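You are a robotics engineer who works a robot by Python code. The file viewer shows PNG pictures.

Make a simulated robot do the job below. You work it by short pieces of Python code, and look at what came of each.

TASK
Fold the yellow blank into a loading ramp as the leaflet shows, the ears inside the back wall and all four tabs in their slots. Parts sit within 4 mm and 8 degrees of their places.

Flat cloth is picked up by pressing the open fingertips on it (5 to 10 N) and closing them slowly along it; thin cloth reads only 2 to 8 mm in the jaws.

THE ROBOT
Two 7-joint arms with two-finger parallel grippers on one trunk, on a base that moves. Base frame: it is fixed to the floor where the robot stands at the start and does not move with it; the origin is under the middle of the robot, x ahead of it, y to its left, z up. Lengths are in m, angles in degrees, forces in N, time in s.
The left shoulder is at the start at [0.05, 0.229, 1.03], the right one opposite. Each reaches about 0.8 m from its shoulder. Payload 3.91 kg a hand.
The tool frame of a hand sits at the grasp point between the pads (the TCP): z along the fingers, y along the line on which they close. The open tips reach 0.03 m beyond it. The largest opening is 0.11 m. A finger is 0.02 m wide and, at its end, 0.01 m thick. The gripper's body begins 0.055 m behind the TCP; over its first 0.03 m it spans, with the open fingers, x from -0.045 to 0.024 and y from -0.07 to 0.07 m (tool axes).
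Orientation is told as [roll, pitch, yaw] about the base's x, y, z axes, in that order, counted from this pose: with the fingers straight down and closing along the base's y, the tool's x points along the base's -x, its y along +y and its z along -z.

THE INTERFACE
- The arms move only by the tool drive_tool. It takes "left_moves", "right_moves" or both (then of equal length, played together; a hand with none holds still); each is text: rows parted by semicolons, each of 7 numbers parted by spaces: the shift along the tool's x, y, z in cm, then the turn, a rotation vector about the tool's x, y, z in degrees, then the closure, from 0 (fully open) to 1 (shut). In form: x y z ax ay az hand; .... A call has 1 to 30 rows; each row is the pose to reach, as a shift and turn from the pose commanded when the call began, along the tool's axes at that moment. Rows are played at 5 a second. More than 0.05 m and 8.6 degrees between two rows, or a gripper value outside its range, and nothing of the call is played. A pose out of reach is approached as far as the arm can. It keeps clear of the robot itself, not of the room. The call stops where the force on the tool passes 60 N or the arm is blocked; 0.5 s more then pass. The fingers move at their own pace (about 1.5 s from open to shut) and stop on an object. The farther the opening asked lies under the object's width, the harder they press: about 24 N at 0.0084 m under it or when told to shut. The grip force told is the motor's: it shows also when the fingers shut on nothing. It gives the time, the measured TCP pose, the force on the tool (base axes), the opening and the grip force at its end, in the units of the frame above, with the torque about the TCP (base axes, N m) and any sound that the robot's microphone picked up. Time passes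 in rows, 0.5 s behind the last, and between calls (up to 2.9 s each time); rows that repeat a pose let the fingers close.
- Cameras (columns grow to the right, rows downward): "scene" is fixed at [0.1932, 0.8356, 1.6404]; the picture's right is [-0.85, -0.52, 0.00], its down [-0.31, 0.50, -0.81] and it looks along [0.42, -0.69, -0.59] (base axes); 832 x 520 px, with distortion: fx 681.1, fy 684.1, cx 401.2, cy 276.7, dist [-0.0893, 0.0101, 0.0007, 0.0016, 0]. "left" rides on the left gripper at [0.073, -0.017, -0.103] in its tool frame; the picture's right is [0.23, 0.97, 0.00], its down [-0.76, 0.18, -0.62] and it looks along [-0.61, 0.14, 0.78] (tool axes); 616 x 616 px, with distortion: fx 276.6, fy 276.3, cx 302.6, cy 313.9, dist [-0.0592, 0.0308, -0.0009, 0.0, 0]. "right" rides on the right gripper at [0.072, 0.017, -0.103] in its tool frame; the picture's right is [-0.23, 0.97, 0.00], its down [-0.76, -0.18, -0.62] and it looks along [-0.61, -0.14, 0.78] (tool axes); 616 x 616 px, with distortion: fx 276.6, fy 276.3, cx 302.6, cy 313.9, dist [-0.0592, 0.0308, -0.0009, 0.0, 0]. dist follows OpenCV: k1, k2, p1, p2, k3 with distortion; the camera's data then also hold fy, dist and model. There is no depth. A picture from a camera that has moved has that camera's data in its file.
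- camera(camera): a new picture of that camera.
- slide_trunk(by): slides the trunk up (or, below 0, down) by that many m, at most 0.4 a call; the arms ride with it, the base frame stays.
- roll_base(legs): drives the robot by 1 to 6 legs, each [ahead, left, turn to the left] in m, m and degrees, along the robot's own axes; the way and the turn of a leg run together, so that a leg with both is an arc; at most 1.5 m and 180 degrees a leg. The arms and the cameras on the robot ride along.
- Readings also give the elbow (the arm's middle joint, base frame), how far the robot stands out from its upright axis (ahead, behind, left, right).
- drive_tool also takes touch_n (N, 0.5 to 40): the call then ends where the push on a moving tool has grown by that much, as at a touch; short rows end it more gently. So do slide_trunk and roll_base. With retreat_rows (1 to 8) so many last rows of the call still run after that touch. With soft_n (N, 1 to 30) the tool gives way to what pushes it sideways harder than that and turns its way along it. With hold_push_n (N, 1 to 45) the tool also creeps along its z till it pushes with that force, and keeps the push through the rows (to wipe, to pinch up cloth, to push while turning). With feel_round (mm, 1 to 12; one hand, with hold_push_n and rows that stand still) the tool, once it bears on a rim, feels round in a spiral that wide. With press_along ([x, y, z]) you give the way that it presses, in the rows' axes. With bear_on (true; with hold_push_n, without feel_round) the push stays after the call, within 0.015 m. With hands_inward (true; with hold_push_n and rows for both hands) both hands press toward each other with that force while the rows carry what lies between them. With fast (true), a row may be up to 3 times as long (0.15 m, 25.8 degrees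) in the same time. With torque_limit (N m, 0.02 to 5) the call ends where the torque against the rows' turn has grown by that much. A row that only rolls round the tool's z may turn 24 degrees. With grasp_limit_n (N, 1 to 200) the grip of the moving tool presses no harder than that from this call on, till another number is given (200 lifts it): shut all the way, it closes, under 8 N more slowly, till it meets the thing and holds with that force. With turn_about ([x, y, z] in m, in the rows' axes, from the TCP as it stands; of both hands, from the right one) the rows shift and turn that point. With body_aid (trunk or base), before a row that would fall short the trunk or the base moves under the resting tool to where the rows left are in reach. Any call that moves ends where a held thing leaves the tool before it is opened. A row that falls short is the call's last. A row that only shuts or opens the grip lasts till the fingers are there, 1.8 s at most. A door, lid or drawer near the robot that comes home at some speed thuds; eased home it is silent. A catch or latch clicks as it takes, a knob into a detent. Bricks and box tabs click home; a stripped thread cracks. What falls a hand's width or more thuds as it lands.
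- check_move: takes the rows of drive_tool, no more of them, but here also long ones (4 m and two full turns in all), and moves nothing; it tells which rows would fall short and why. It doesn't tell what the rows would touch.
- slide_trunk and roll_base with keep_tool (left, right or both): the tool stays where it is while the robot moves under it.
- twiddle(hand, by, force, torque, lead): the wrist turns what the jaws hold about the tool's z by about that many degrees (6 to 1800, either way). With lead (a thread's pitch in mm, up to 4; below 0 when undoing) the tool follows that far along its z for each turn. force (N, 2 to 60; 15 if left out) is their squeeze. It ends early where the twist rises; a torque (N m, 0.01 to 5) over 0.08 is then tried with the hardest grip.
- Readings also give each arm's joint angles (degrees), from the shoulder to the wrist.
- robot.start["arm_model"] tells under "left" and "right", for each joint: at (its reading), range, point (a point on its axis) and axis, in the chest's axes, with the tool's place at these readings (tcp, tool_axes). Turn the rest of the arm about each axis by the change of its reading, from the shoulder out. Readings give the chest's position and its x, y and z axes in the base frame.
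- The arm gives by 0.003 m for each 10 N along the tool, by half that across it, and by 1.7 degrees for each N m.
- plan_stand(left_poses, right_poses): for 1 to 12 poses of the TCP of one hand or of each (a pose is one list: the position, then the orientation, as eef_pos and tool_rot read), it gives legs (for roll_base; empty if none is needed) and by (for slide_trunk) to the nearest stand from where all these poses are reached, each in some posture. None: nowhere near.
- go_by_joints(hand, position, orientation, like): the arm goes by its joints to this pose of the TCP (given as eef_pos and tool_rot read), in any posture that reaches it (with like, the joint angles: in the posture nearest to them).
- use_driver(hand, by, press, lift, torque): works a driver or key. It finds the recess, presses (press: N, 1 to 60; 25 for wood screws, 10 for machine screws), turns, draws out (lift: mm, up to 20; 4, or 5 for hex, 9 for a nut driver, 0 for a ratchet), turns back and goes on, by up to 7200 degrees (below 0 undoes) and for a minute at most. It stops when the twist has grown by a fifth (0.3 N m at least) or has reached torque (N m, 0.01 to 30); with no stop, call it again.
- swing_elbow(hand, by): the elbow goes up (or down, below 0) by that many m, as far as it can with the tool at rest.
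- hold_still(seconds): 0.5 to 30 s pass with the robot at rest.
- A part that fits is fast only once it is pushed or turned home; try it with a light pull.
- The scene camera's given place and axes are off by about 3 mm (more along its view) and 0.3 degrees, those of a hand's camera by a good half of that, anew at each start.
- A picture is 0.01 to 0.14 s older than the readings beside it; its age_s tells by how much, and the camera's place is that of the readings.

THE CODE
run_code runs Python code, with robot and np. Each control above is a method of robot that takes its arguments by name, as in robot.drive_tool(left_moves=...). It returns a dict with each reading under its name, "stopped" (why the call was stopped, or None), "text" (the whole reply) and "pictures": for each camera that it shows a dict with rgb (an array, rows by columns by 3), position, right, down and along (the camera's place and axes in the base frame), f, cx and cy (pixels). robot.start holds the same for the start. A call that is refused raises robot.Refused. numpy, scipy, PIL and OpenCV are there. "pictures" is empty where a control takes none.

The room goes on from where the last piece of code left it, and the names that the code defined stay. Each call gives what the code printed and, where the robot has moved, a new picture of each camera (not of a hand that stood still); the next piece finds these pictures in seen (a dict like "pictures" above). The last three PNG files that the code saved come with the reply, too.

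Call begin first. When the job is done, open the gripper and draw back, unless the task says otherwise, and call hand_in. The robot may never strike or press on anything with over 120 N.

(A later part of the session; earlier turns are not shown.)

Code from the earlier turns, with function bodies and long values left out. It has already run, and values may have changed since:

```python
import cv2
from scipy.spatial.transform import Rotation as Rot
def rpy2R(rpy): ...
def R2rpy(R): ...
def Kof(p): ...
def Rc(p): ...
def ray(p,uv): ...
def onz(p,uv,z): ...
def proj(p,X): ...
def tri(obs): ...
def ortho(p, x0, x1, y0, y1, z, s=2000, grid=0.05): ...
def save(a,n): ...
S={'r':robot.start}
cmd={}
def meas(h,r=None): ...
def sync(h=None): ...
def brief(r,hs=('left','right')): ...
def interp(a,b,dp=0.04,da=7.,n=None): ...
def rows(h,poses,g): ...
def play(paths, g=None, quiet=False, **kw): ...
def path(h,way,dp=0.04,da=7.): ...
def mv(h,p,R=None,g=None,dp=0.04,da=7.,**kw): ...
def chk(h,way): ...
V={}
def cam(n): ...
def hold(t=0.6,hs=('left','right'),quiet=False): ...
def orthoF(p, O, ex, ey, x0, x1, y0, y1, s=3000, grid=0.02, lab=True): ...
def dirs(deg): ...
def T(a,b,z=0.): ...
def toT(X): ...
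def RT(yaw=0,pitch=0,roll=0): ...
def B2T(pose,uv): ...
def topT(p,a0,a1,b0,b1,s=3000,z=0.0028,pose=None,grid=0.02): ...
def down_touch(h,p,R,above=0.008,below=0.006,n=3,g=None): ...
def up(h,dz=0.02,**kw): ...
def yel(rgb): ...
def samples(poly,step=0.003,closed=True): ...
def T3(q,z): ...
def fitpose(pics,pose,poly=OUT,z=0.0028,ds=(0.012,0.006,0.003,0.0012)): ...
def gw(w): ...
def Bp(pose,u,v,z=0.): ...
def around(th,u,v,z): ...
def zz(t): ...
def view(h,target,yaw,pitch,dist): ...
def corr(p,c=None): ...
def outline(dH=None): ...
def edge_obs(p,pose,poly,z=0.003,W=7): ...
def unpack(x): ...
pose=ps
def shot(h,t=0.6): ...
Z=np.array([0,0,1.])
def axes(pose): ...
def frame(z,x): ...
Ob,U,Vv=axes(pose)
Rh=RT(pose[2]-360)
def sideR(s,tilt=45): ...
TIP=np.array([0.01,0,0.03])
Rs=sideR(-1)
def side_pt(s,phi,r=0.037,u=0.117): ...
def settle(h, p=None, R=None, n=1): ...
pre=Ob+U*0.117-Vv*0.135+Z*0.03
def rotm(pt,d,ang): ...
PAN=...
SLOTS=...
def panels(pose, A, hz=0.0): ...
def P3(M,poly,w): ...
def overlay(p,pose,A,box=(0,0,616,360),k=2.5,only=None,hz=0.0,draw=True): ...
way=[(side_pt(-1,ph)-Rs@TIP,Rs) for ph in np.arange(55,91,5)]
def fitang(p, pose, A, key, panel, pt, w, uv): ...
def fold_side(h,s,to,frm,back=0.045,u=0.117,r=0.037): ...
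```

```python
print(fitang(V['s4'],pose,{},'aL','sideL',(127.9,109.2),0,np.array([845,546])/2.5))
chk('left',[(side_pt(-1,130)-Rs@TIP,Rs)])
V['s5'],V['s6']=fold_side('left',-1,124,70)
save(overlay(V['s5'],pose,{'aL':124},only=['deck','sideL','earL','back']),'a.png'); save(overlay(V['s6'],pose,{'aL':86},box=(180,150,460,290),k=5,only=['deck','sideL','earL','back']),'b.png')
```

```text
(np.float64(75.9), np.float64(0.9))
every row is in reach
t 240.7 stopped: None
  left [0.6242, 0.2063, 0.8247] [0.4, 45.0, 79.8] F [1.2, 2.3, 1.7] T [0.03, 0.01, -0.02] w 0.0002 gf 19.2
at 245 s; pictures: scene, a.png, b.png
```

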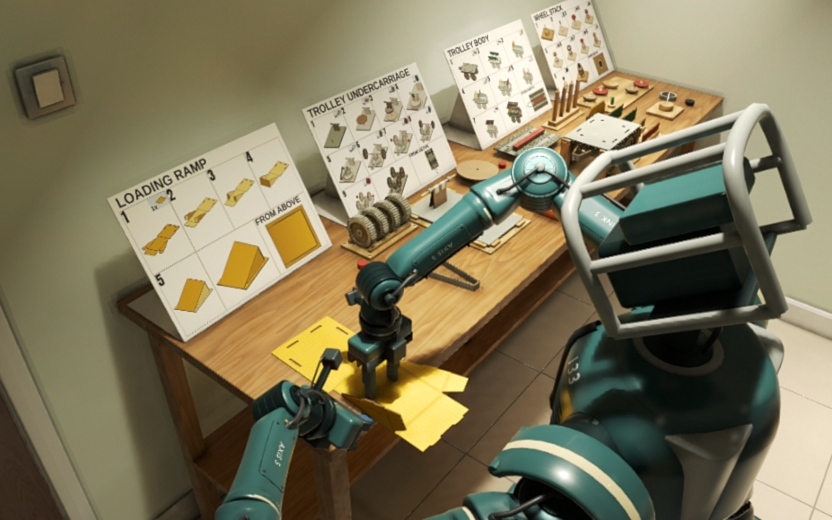

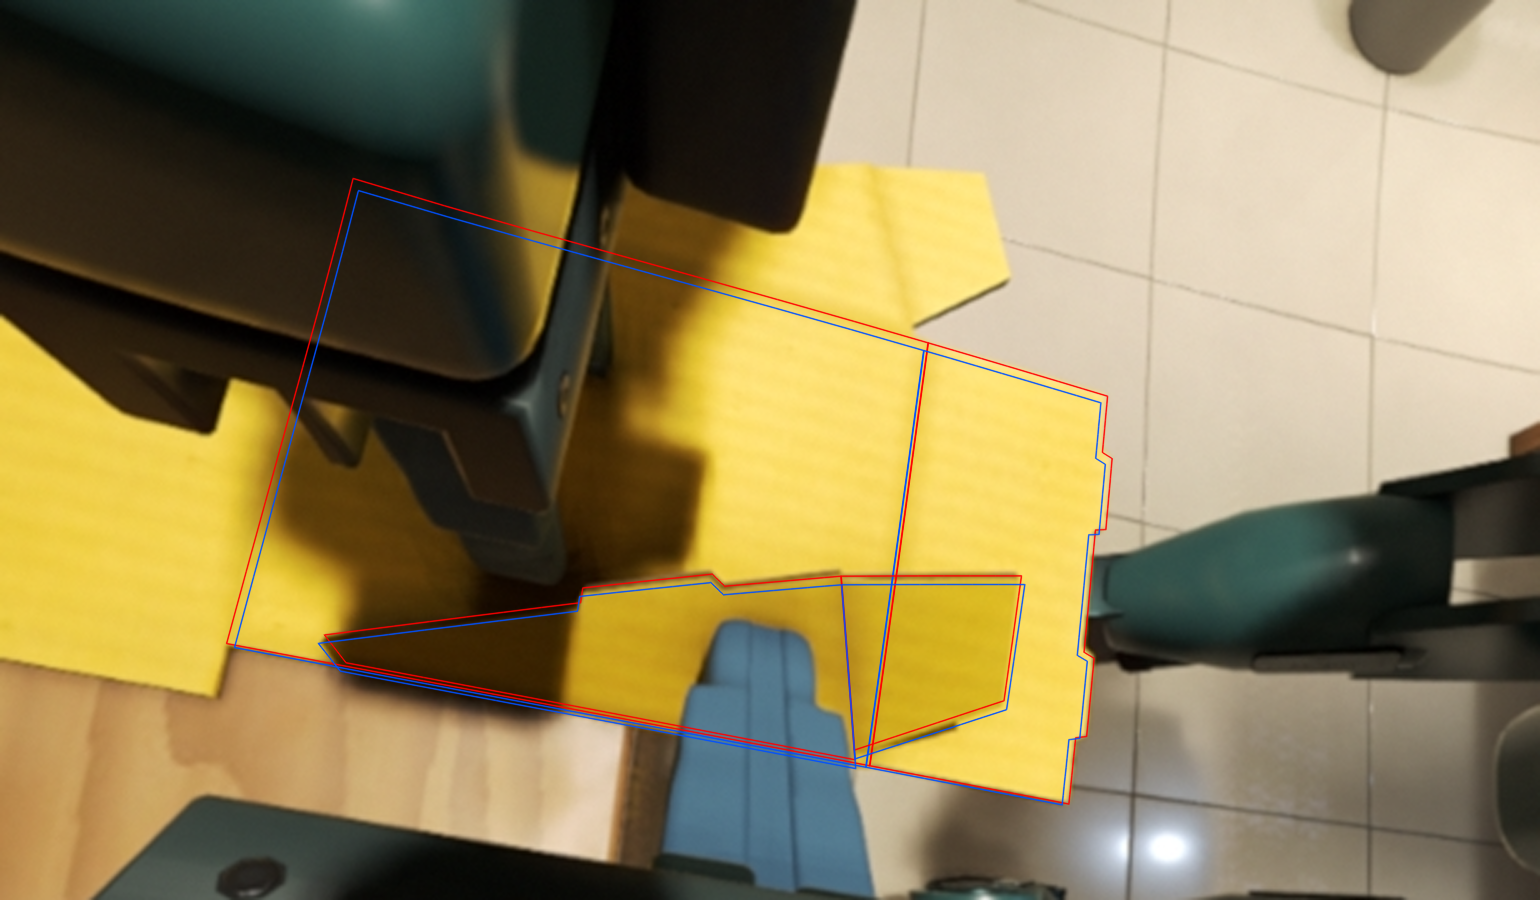

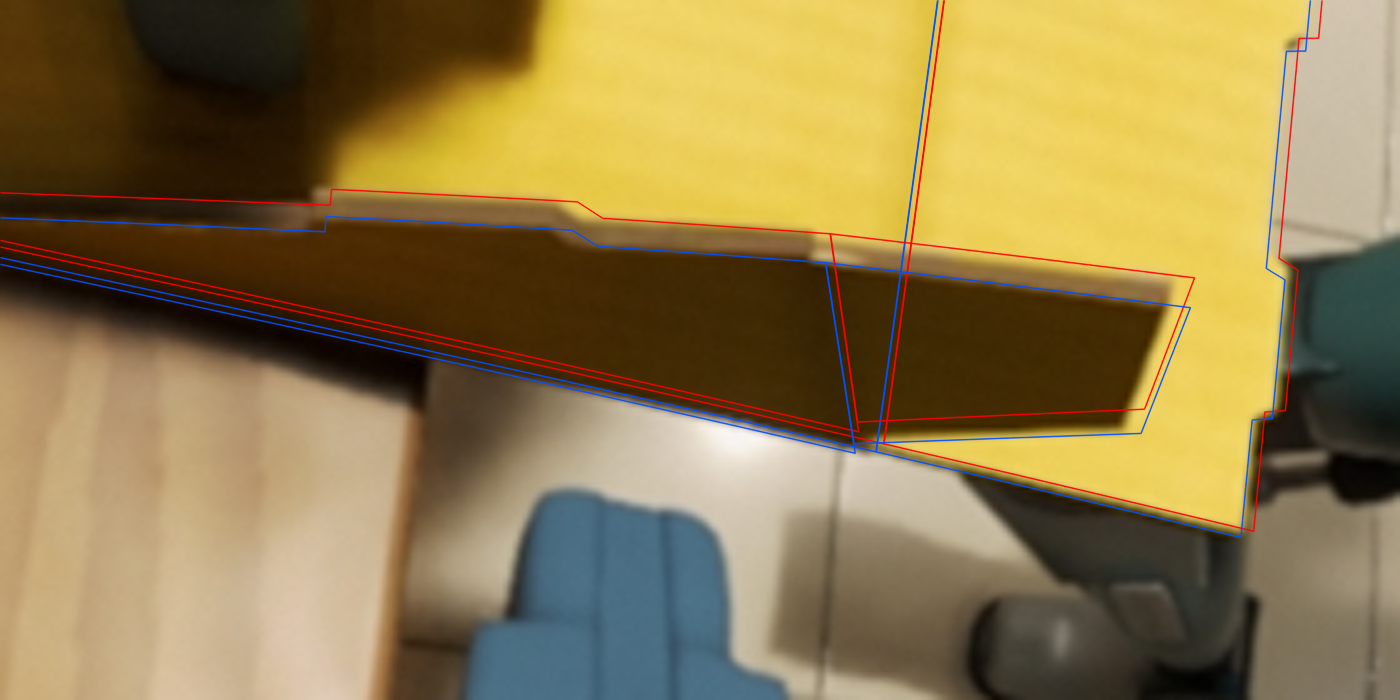

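```python
V['s7'],V['s8']=fold_side('left',-1,128,80)
save(overlay(V['s8'],pose,{'aL':89},box=(180,150,460,290),k=5,only=['deck','sideL','earL','back']),'a.png')
mv('left',T(-0.2,0.30,0.16),RT(90),quiet=True)
sync('right'); mv('right',Bp(pose,0.06,0,0.13),Rh,dp=0.01,quiet=True)
p,R=view('right',Bp(pose,0.07,0.0,0),-90,0,0.25); 
mv('right',Bp(pose,0.07,-0.03,0.16),RT(pose[2]-270),g=0,quiet=True)
V['t1']=shot('right')
save(overlay(V['t1'],pose,{'aL':89}),'b.png')
```

```text
t 248.5 stopped: None
  left [0.6235, 0.2044, 0.8234] [0.4, 45.2, 79.7] F [0.1, 1.7, 1.2] T [0.03, 0.01, 0.03] w 0.0002 gf 18.9
at 261 s; pictures: scene, right, left, a.png, b.png
```

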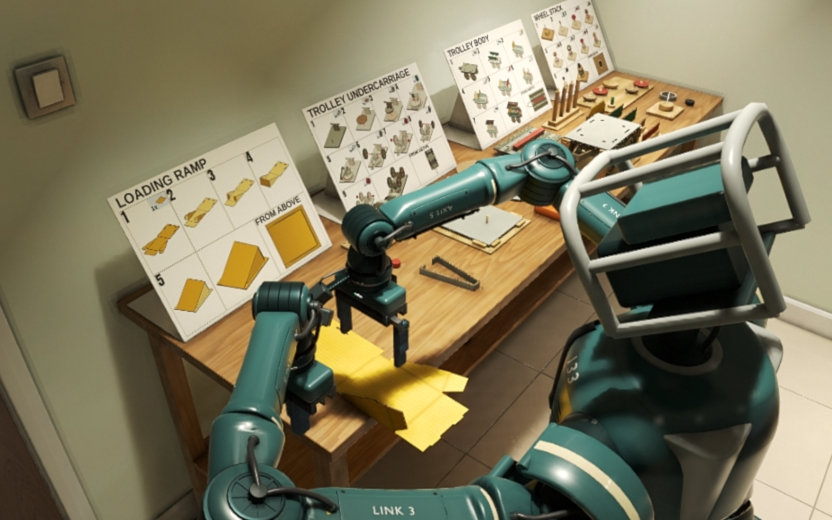

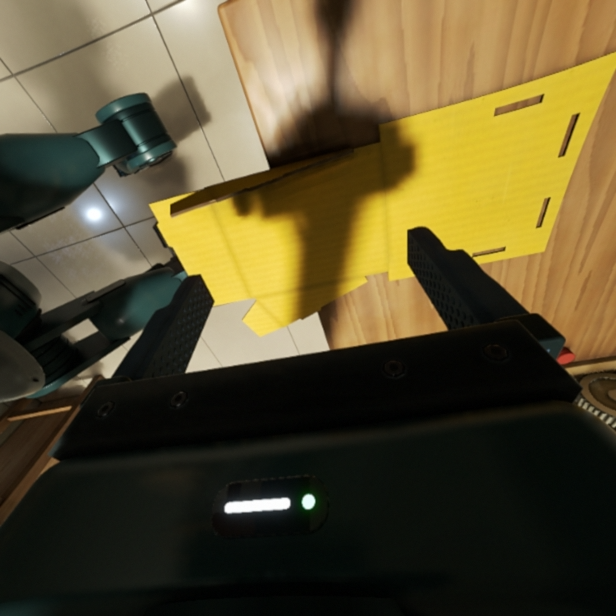

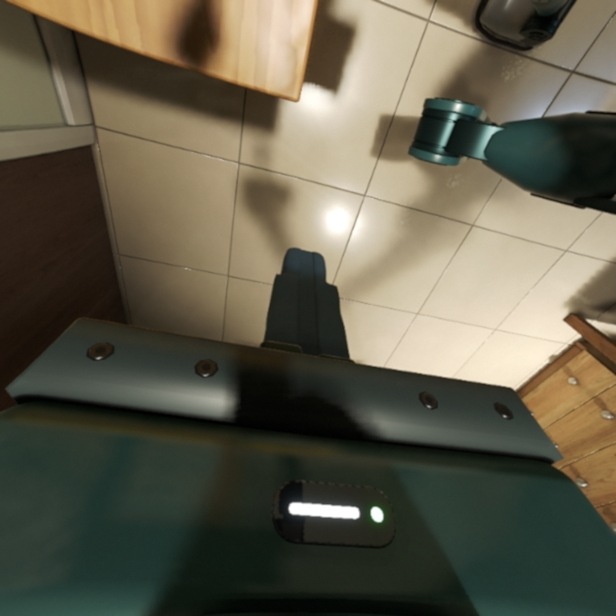

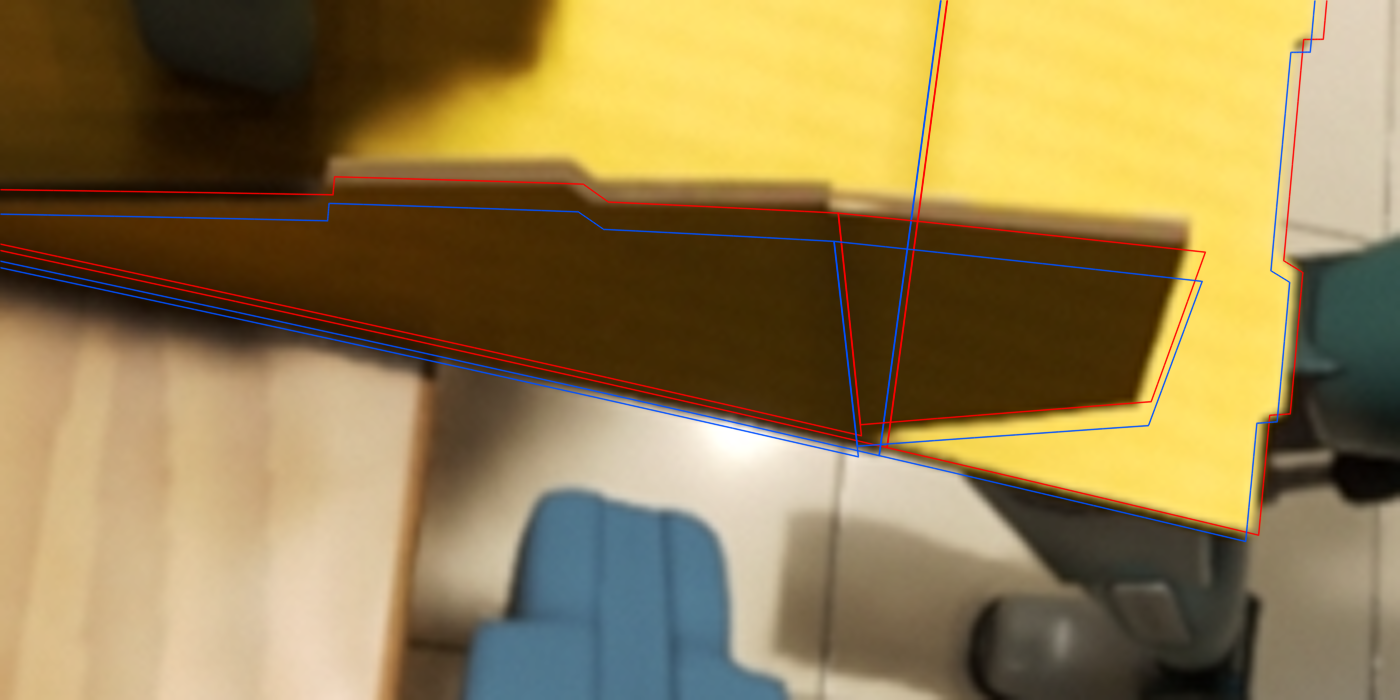

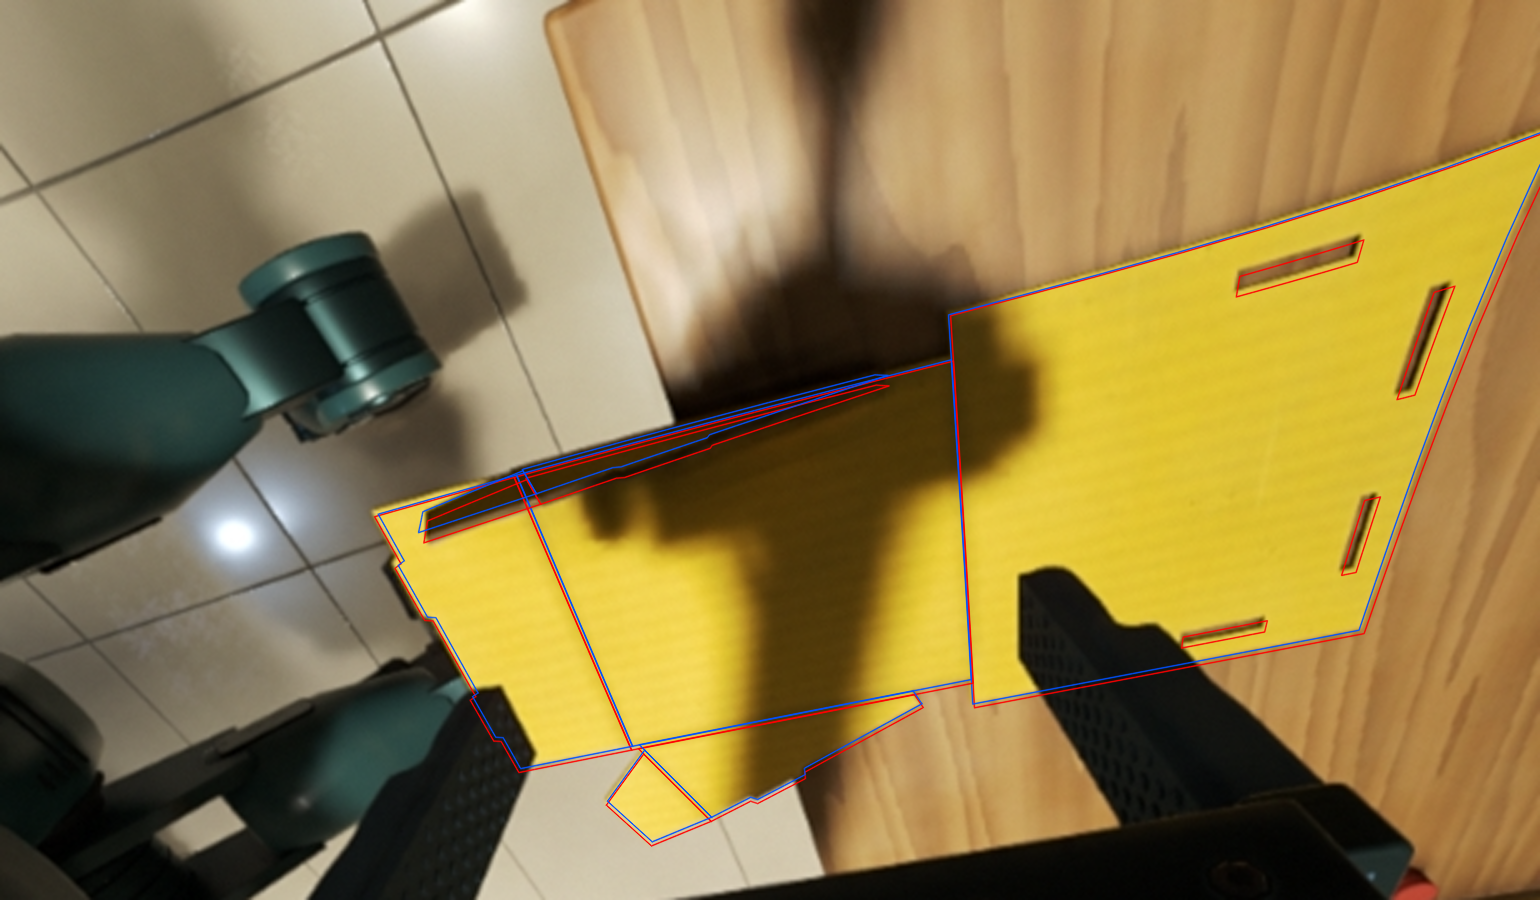

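```python
def camat(h,cp,R):
    c=np.array([0.073,-0.017 if h=='left' else 0.017,-0.103]); return np.array(cp)-R@c
mv('right',T(-0.2,-0.2,0.18),RT(-90),g=1.0,quiet=True)
Rv=frame(-Z,Vv)
mv('left',camat('left',Ob+U*0.09-Vv*0.06+Z*0.19,Rv),Rv,quiet=True)
mv('left',camat('left',Ob+U*0.09-Vv*0.06+Z*0.15,Rv),Rv,quiet=True)
L=[shot('left')]; ts=[S['r']['time']]
for dt in (10,25):
    L.append(shot('left',dt)); ts.append(S['r']['time'])
print(ts)
save(np.vstack([overlay(q,pose,{'aL':90},box=(220,40,520,150),k=5,only=['deck','sideL','earL','back'],draw=(i!=1)) for i,q in enumerate(L)]),'a.png')
```

```text
[266.6, 276.6, 301.6]
at 302 s; pictures: scene, right, left, a.png
```

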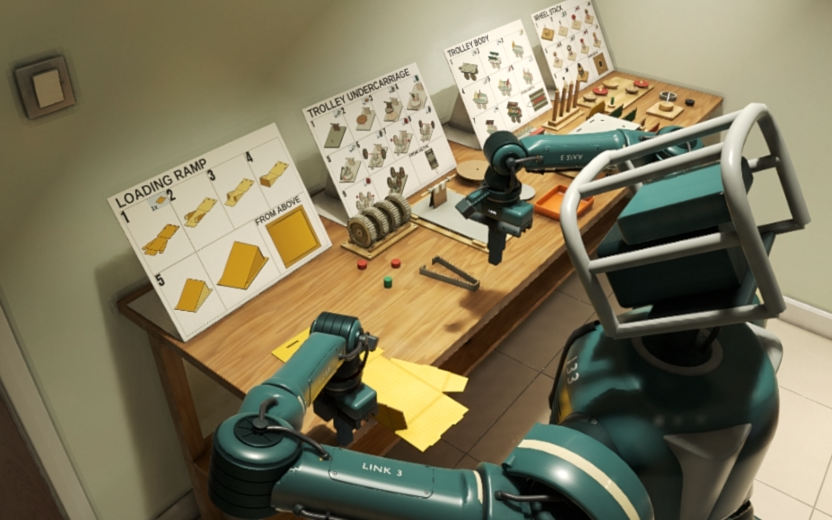

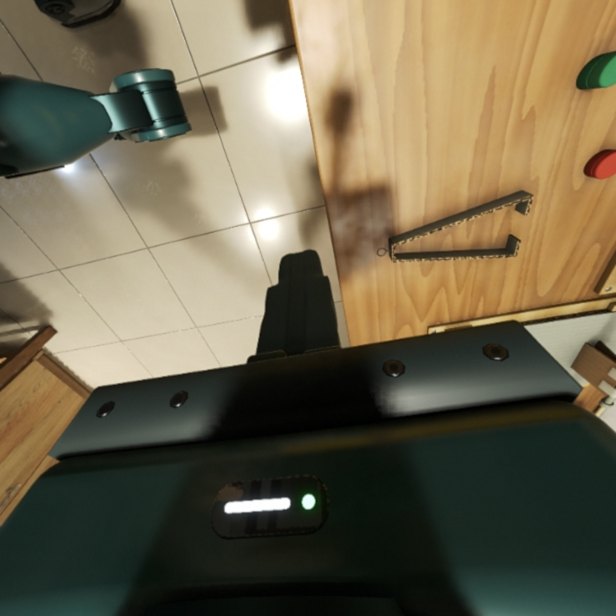

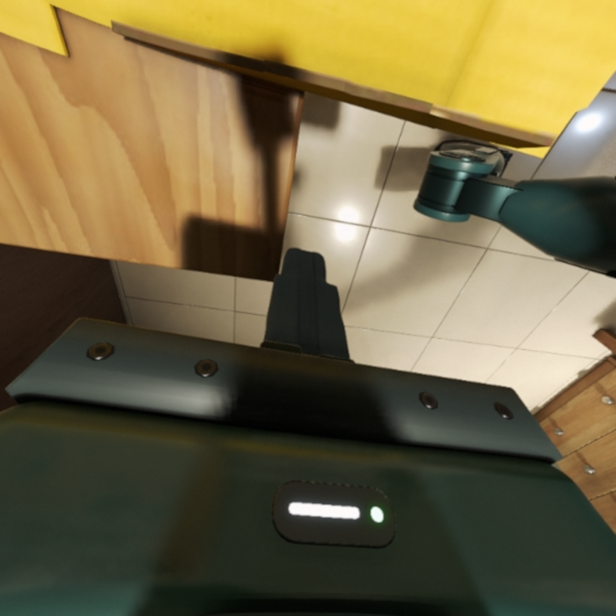

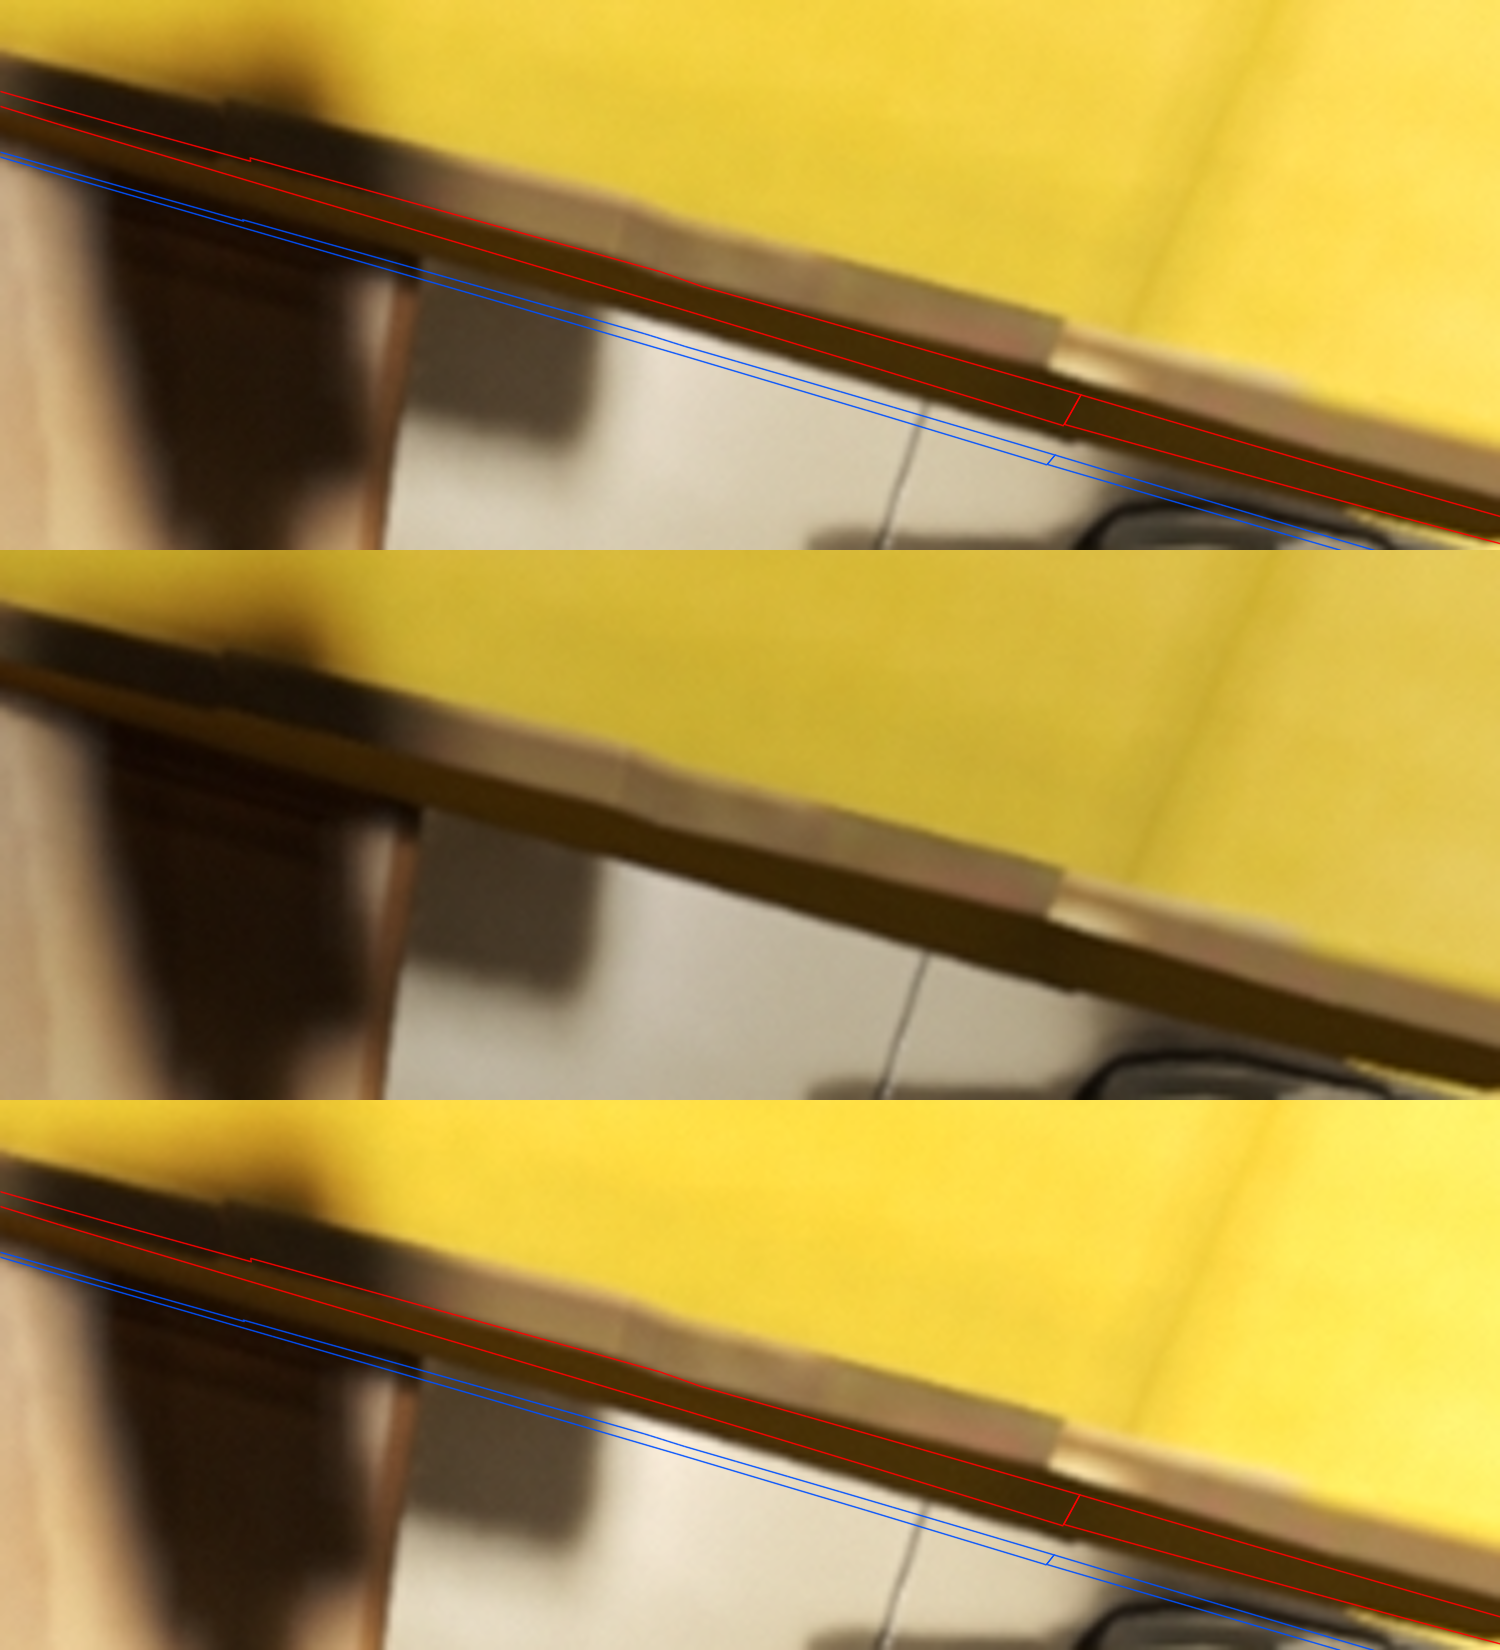

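```python
def remap_pts(p,pts):
    sh=pts.shape[:2]; c=(pts.reshape(-1,3)-p['position'])@Rc(p).T
    x=c[:,0]/c[:,2];y=c[:,1]/c[:,2];r2=x*x+y*y
    k1,k2,p1,p2,k3=p['dist']; rad=1+k1*r2+k2*r2*r2
    u=(x*rad+2*p1*x*y+p2*(r2+2*x*x))*p['f']+p['cx']; v=(y*rad+p1*(r2+2*y*y)+2*p2*x*y)*p['fy']+p['cy']
    u[c[:,2]<=0]=-10
    return cv2.remap(np.ascontiguousarray(p['rgb']),u.reshape(sh).astype('f4'),v.reshape(sh).astype('f4'),cv2.INTER_CUBIC)
def strip(p,pose,s,top,u0=-125,u1=215,v0=48,v1=78,su=4.4,sv=14,gain=1.0):
    O_,U_,V_=axes(pose)
    us=u0+(np.arange(int((u1-u0)*su))+.5)/su; vs=v0+(np.arange(int((v1-v0)*sv))+.5)/sv
    UU,VV=np.meshgrid(us,vs)
    hh=np.interp(UU,[21.9,78,78.3,103.3,106.2,127.9,161.7],[7.3,30,33.7,43.3,41.2,49.2,58.3]) if top else np.full_like(UU,1.5)
    o=remap_pts(p,O_+(UU[...,None]*U_+s*VV[...,None]*V_+hh[...,None]*Z)/1000)
    o=(255*(o/255.)**0.7).astype(np.uint8)
    for v in range(int(v0)+1,int(v1)):
        r=int(round((v-v0)*sv-.5))
        for u in range(int(np.ceil(u0/20))*20,u1,20):
            c=int((u-u0)*su); cv2.line(o,(c-(6 if v%5==0 else 2),r),(c+(6 if v%5==0 else 2),r),(0,0,255),1)
        if v%5==0: cv2.putText(o,str(v),(2,r+4),0,.45,(0,0,255),1)
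    for u in range(int(np.ceil(u0/20))*20,u1,20): cv2.putText(o,str(u),(int((u-u0)*su)-10,11),0,.4,(255,0,0),1)
    return o
def strips(p,pose,s,**k):
    O_,U_,V_=axes(pose); d=(p['position']-O_)*1000; print('cam uvw',d@U_,d@V_,d[2])
    return np.vstack([strip(p,pose,s,False,**k),strip(p,pose,s,True,**k)])
save(strips(L[2],pose,-1,u0=-40,su=6),'a.png')
```

```text
cam uvw 88.76538701679162 -63.13502645773917 144.86321727326413
at 302 s; pictures: a.png
```

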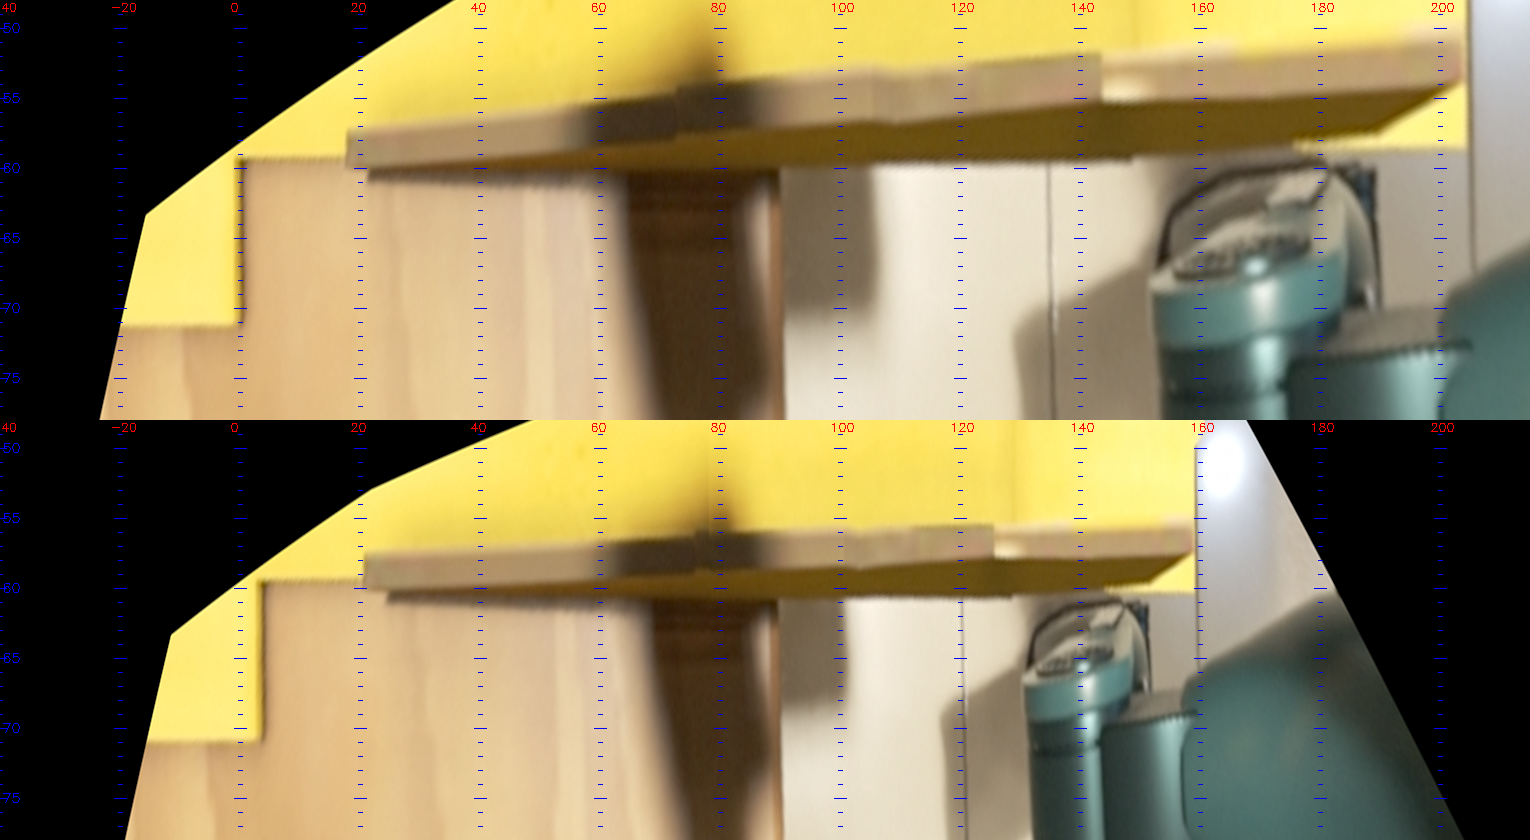

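```python
up('left',0.09)
RhL=RT(pose[2])
mv('left',Bp(pose,0.060,0,0.13),RhL,g=gw(0.045),quiet=True); settle('left')
r=down_touch('left',Bp(pose,0.060,0,0.033),RhL)
r=play({'left':[cmd['left']]*8},hold_push_n=18,bear_on=True)
Rs=sideR(1)
pre=Ob+U*0.117+Vv*0.135+Z*0.03
chk('right',[(pre-Rs@TIP,Rs),(side_pt(1,-20)-Rs@TIP,Rs),(side_pt(1,50)-Rs@TIP,Rs),(side_pt(1,128)-Rs@TIP,Rs)])
mv('right',pre-Rs@TIP,Rs,quiet=True); settle('right')
mv('right',Ob+U*0.117+Vv*0.125-Z*0.014-Rs@TIP,Rs,dp=0.01,touch_n=5)
save(overlay(shot('right'),pose,{'aL':92}),'a.png')
```

```text
t 312.0 stopped: None
  left [0.6652, 0.1265, 0.8118] [0.1, 0.4, 169.4] F [-0.6, 0.5, 17.5] T [0.2, 0.04, 0.0] w 0.0447 gf 0.0
  >> left joints allow a turn about the tool's z of: [240.0, -120.0]
every row is in reach
t 317.9 stopped: None
  right [0.5821, -0.0128, 0.7802] [0.1, 44.9, -100.6] F [-0.5, 0.8, -0.7] T [0.0, -0.02, -0.01] w 0.0 gf 17.2
  >> right joints allow a turn about the tool's z of: [260.0, -120.0]
at 319 s; pictures: scene, right, left, a.png
```

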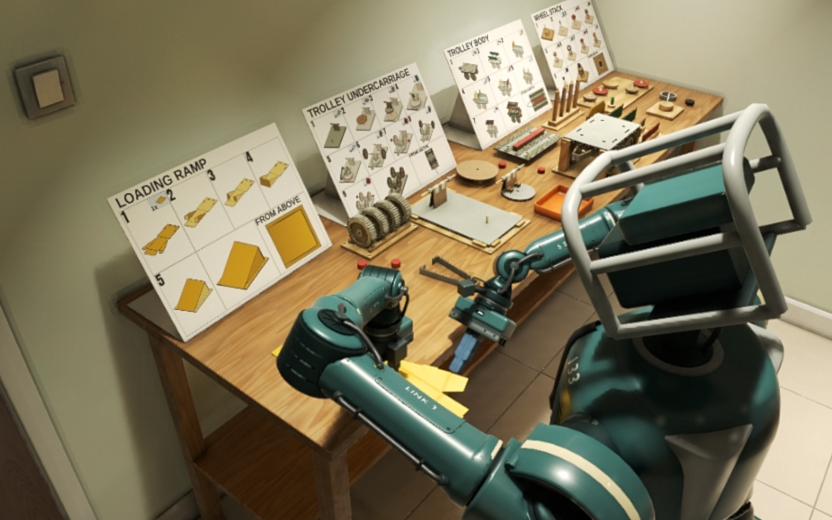

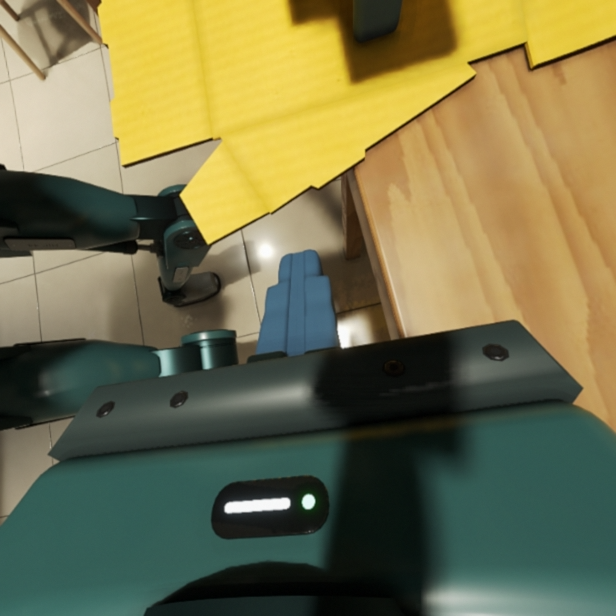

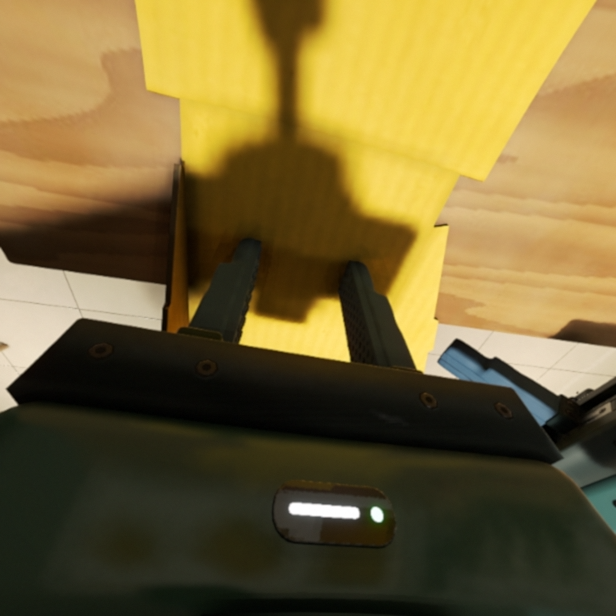

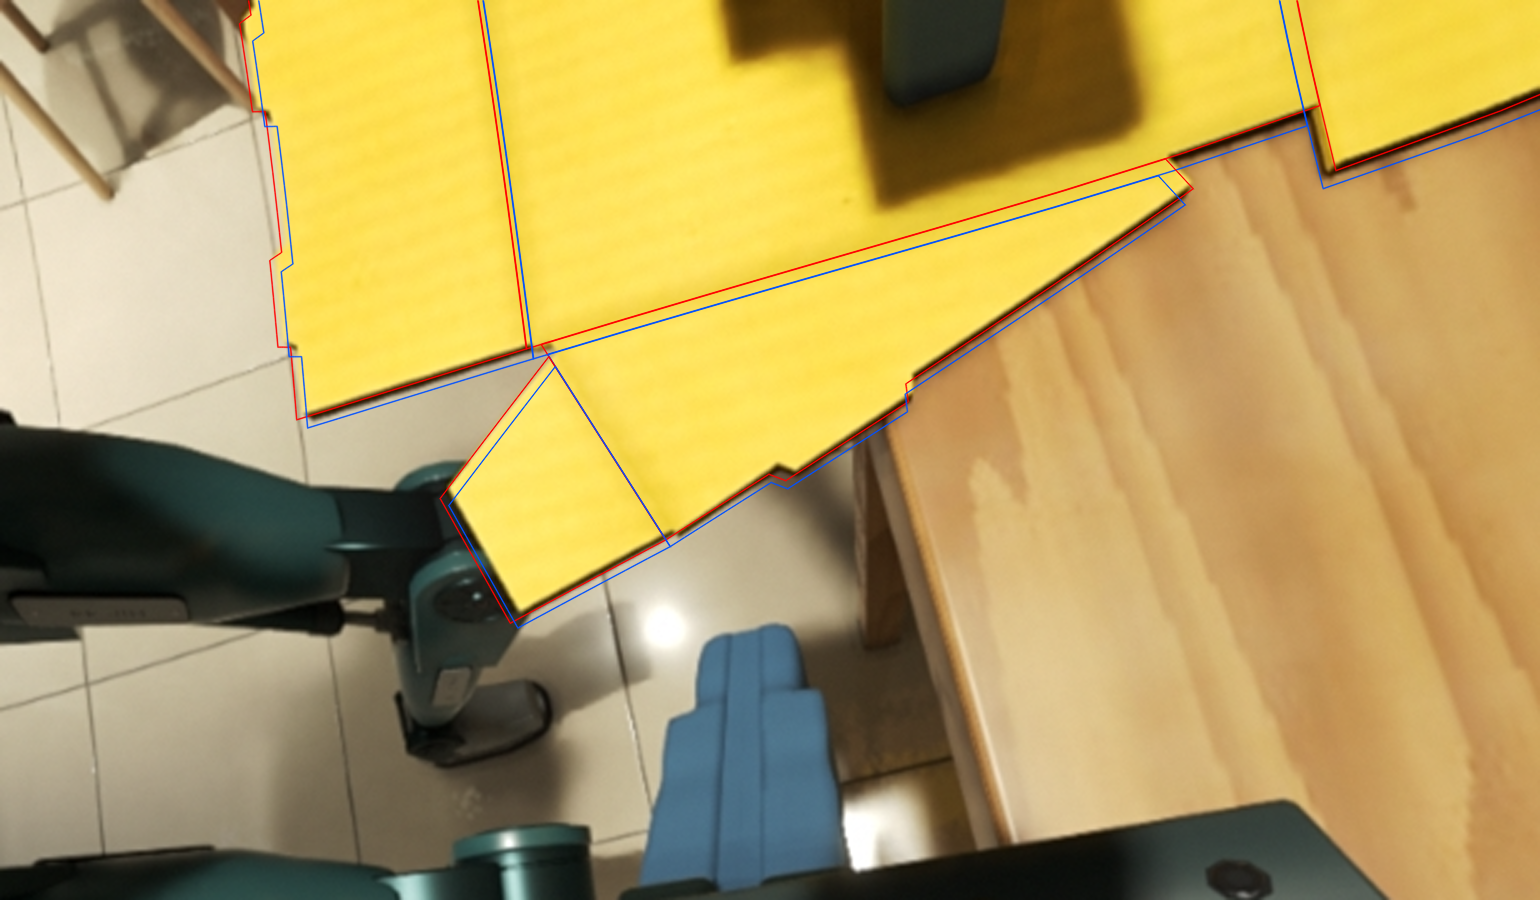

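```python
r=mv('right',side_pt(1,-18)-Rs@TIP,Rs,dp=0.005,touch_n=5,quiet=True); print(r['stopped'])
V['r1'],V['r2']=fold_side('right',1,122,-18)
save(overlay(V['r1'],pose,{'aR':122},only=['deck','sideR','earR','back']),'a.png'); save(overlay(V['r2'],pose,{'aR':85},box=(150,150,470,290),k=4.5,only=['deck','sideR','earR','back']),'b.png')
```

```text
None
t 327.2 stopped: None
  right [0.5966, 0.069, 0.828] [0.3, 45.0, -100.5] F [-0.5, -1.4, 2.6] T [0.05, 0.02, 0.01] w 0.0 gf 17.1
at 331 s; pictures: scene, right, a.png, b.png
```

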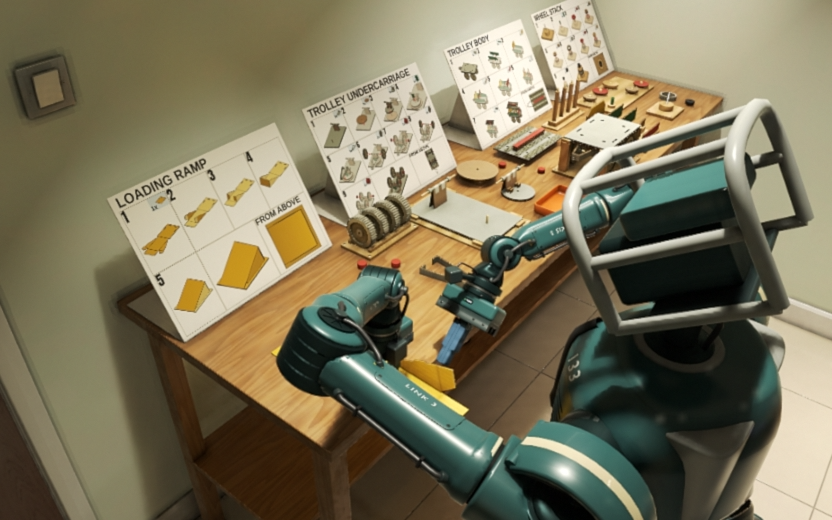

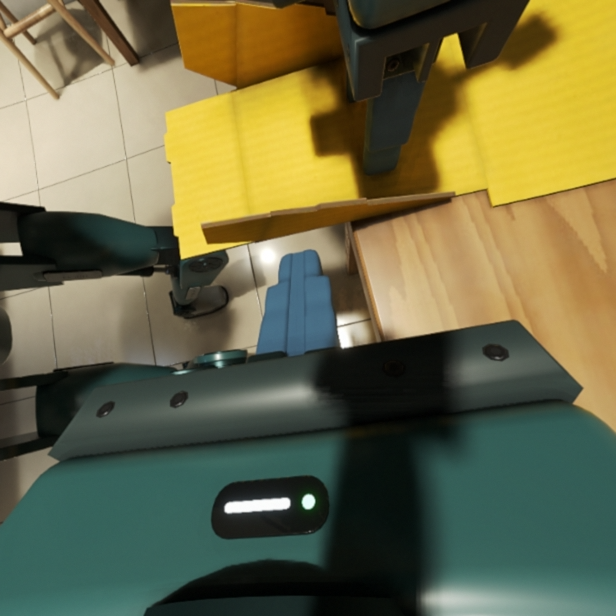

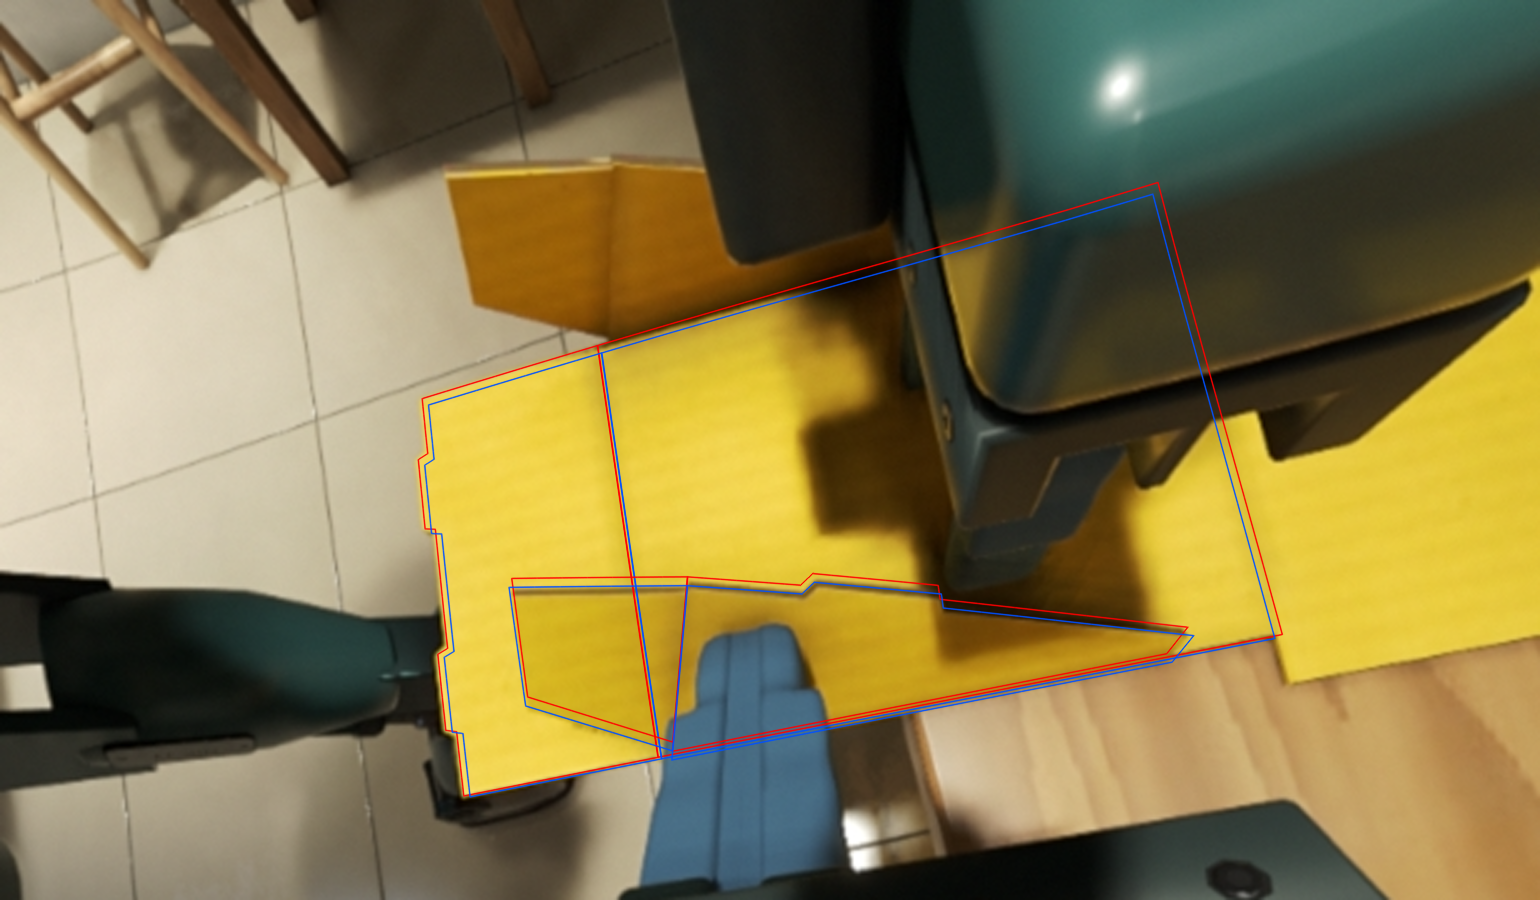

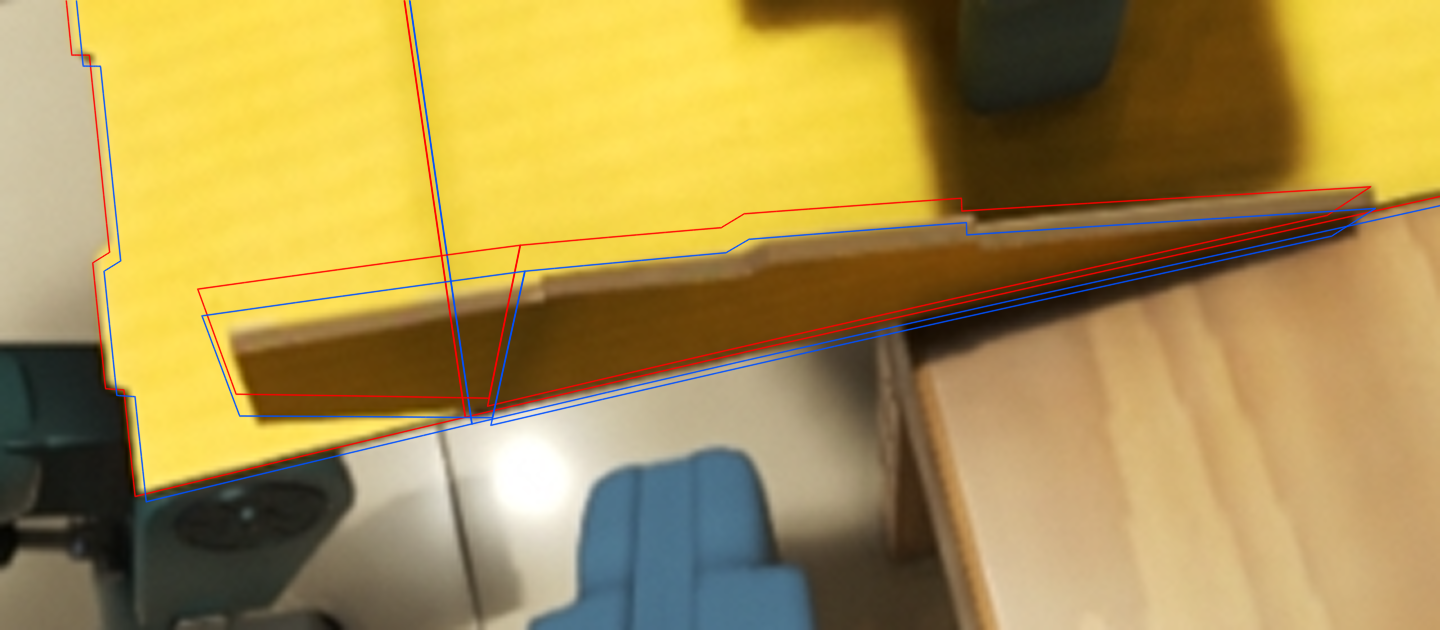

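```python
def fold_side(h,s,to,frm,u=0.117,r=0.037,dwell=0.6):
    Rs=sideR(s)
    way=path(h,[(side_pt(s,frm,r,u)-Rs@TIP,Rs)],dp=0.005)+[(side_pt(s,ph,r,u)-Rs@TIP,Rs) for ph in np.linspace(frm,to,int((to-frm)/5)+2)[1:]]
    rr=play({h:way},touch_n=8,quiet=True)
    if rr['stopped']: print(rr['stopped'])
    rr=hold(dwell,[h]); a=shot(h,0)
    way=[(side_pt(s,ph,r,u)-Rs@TIP,Rs) for ph in np.linspace(to,to-45,8)[1:]]
    play({h:way},quiet=True)
    mv(h,side_pt(s,90)+s*Vv*0.025+Z*0.0-Rs@TIP,Rs,dp=0.01,quiet=True)
    return a,shot(h,1.0)
V['r3'],V['r4']=fold_side('right',1,122,75,dwell=6)
save(np.vstack([overlay(V[k],pose,{'aR':85},box=(150,170,470,290),k=4.5,only=['deck','sideR','earR','back']) for k in ('r2','r4')]),'b.png')
```

```text
t 340.5 stopped: None
  right [0.5961, 0.0682, 0.8282] [0.3, 44.8, -100.7] F [-0.1, -1.2, 1.1] T [0.02, 0.02, 0.0] w 0.0 gf 16.8
at 344 s; pictures: scene, b.png
```

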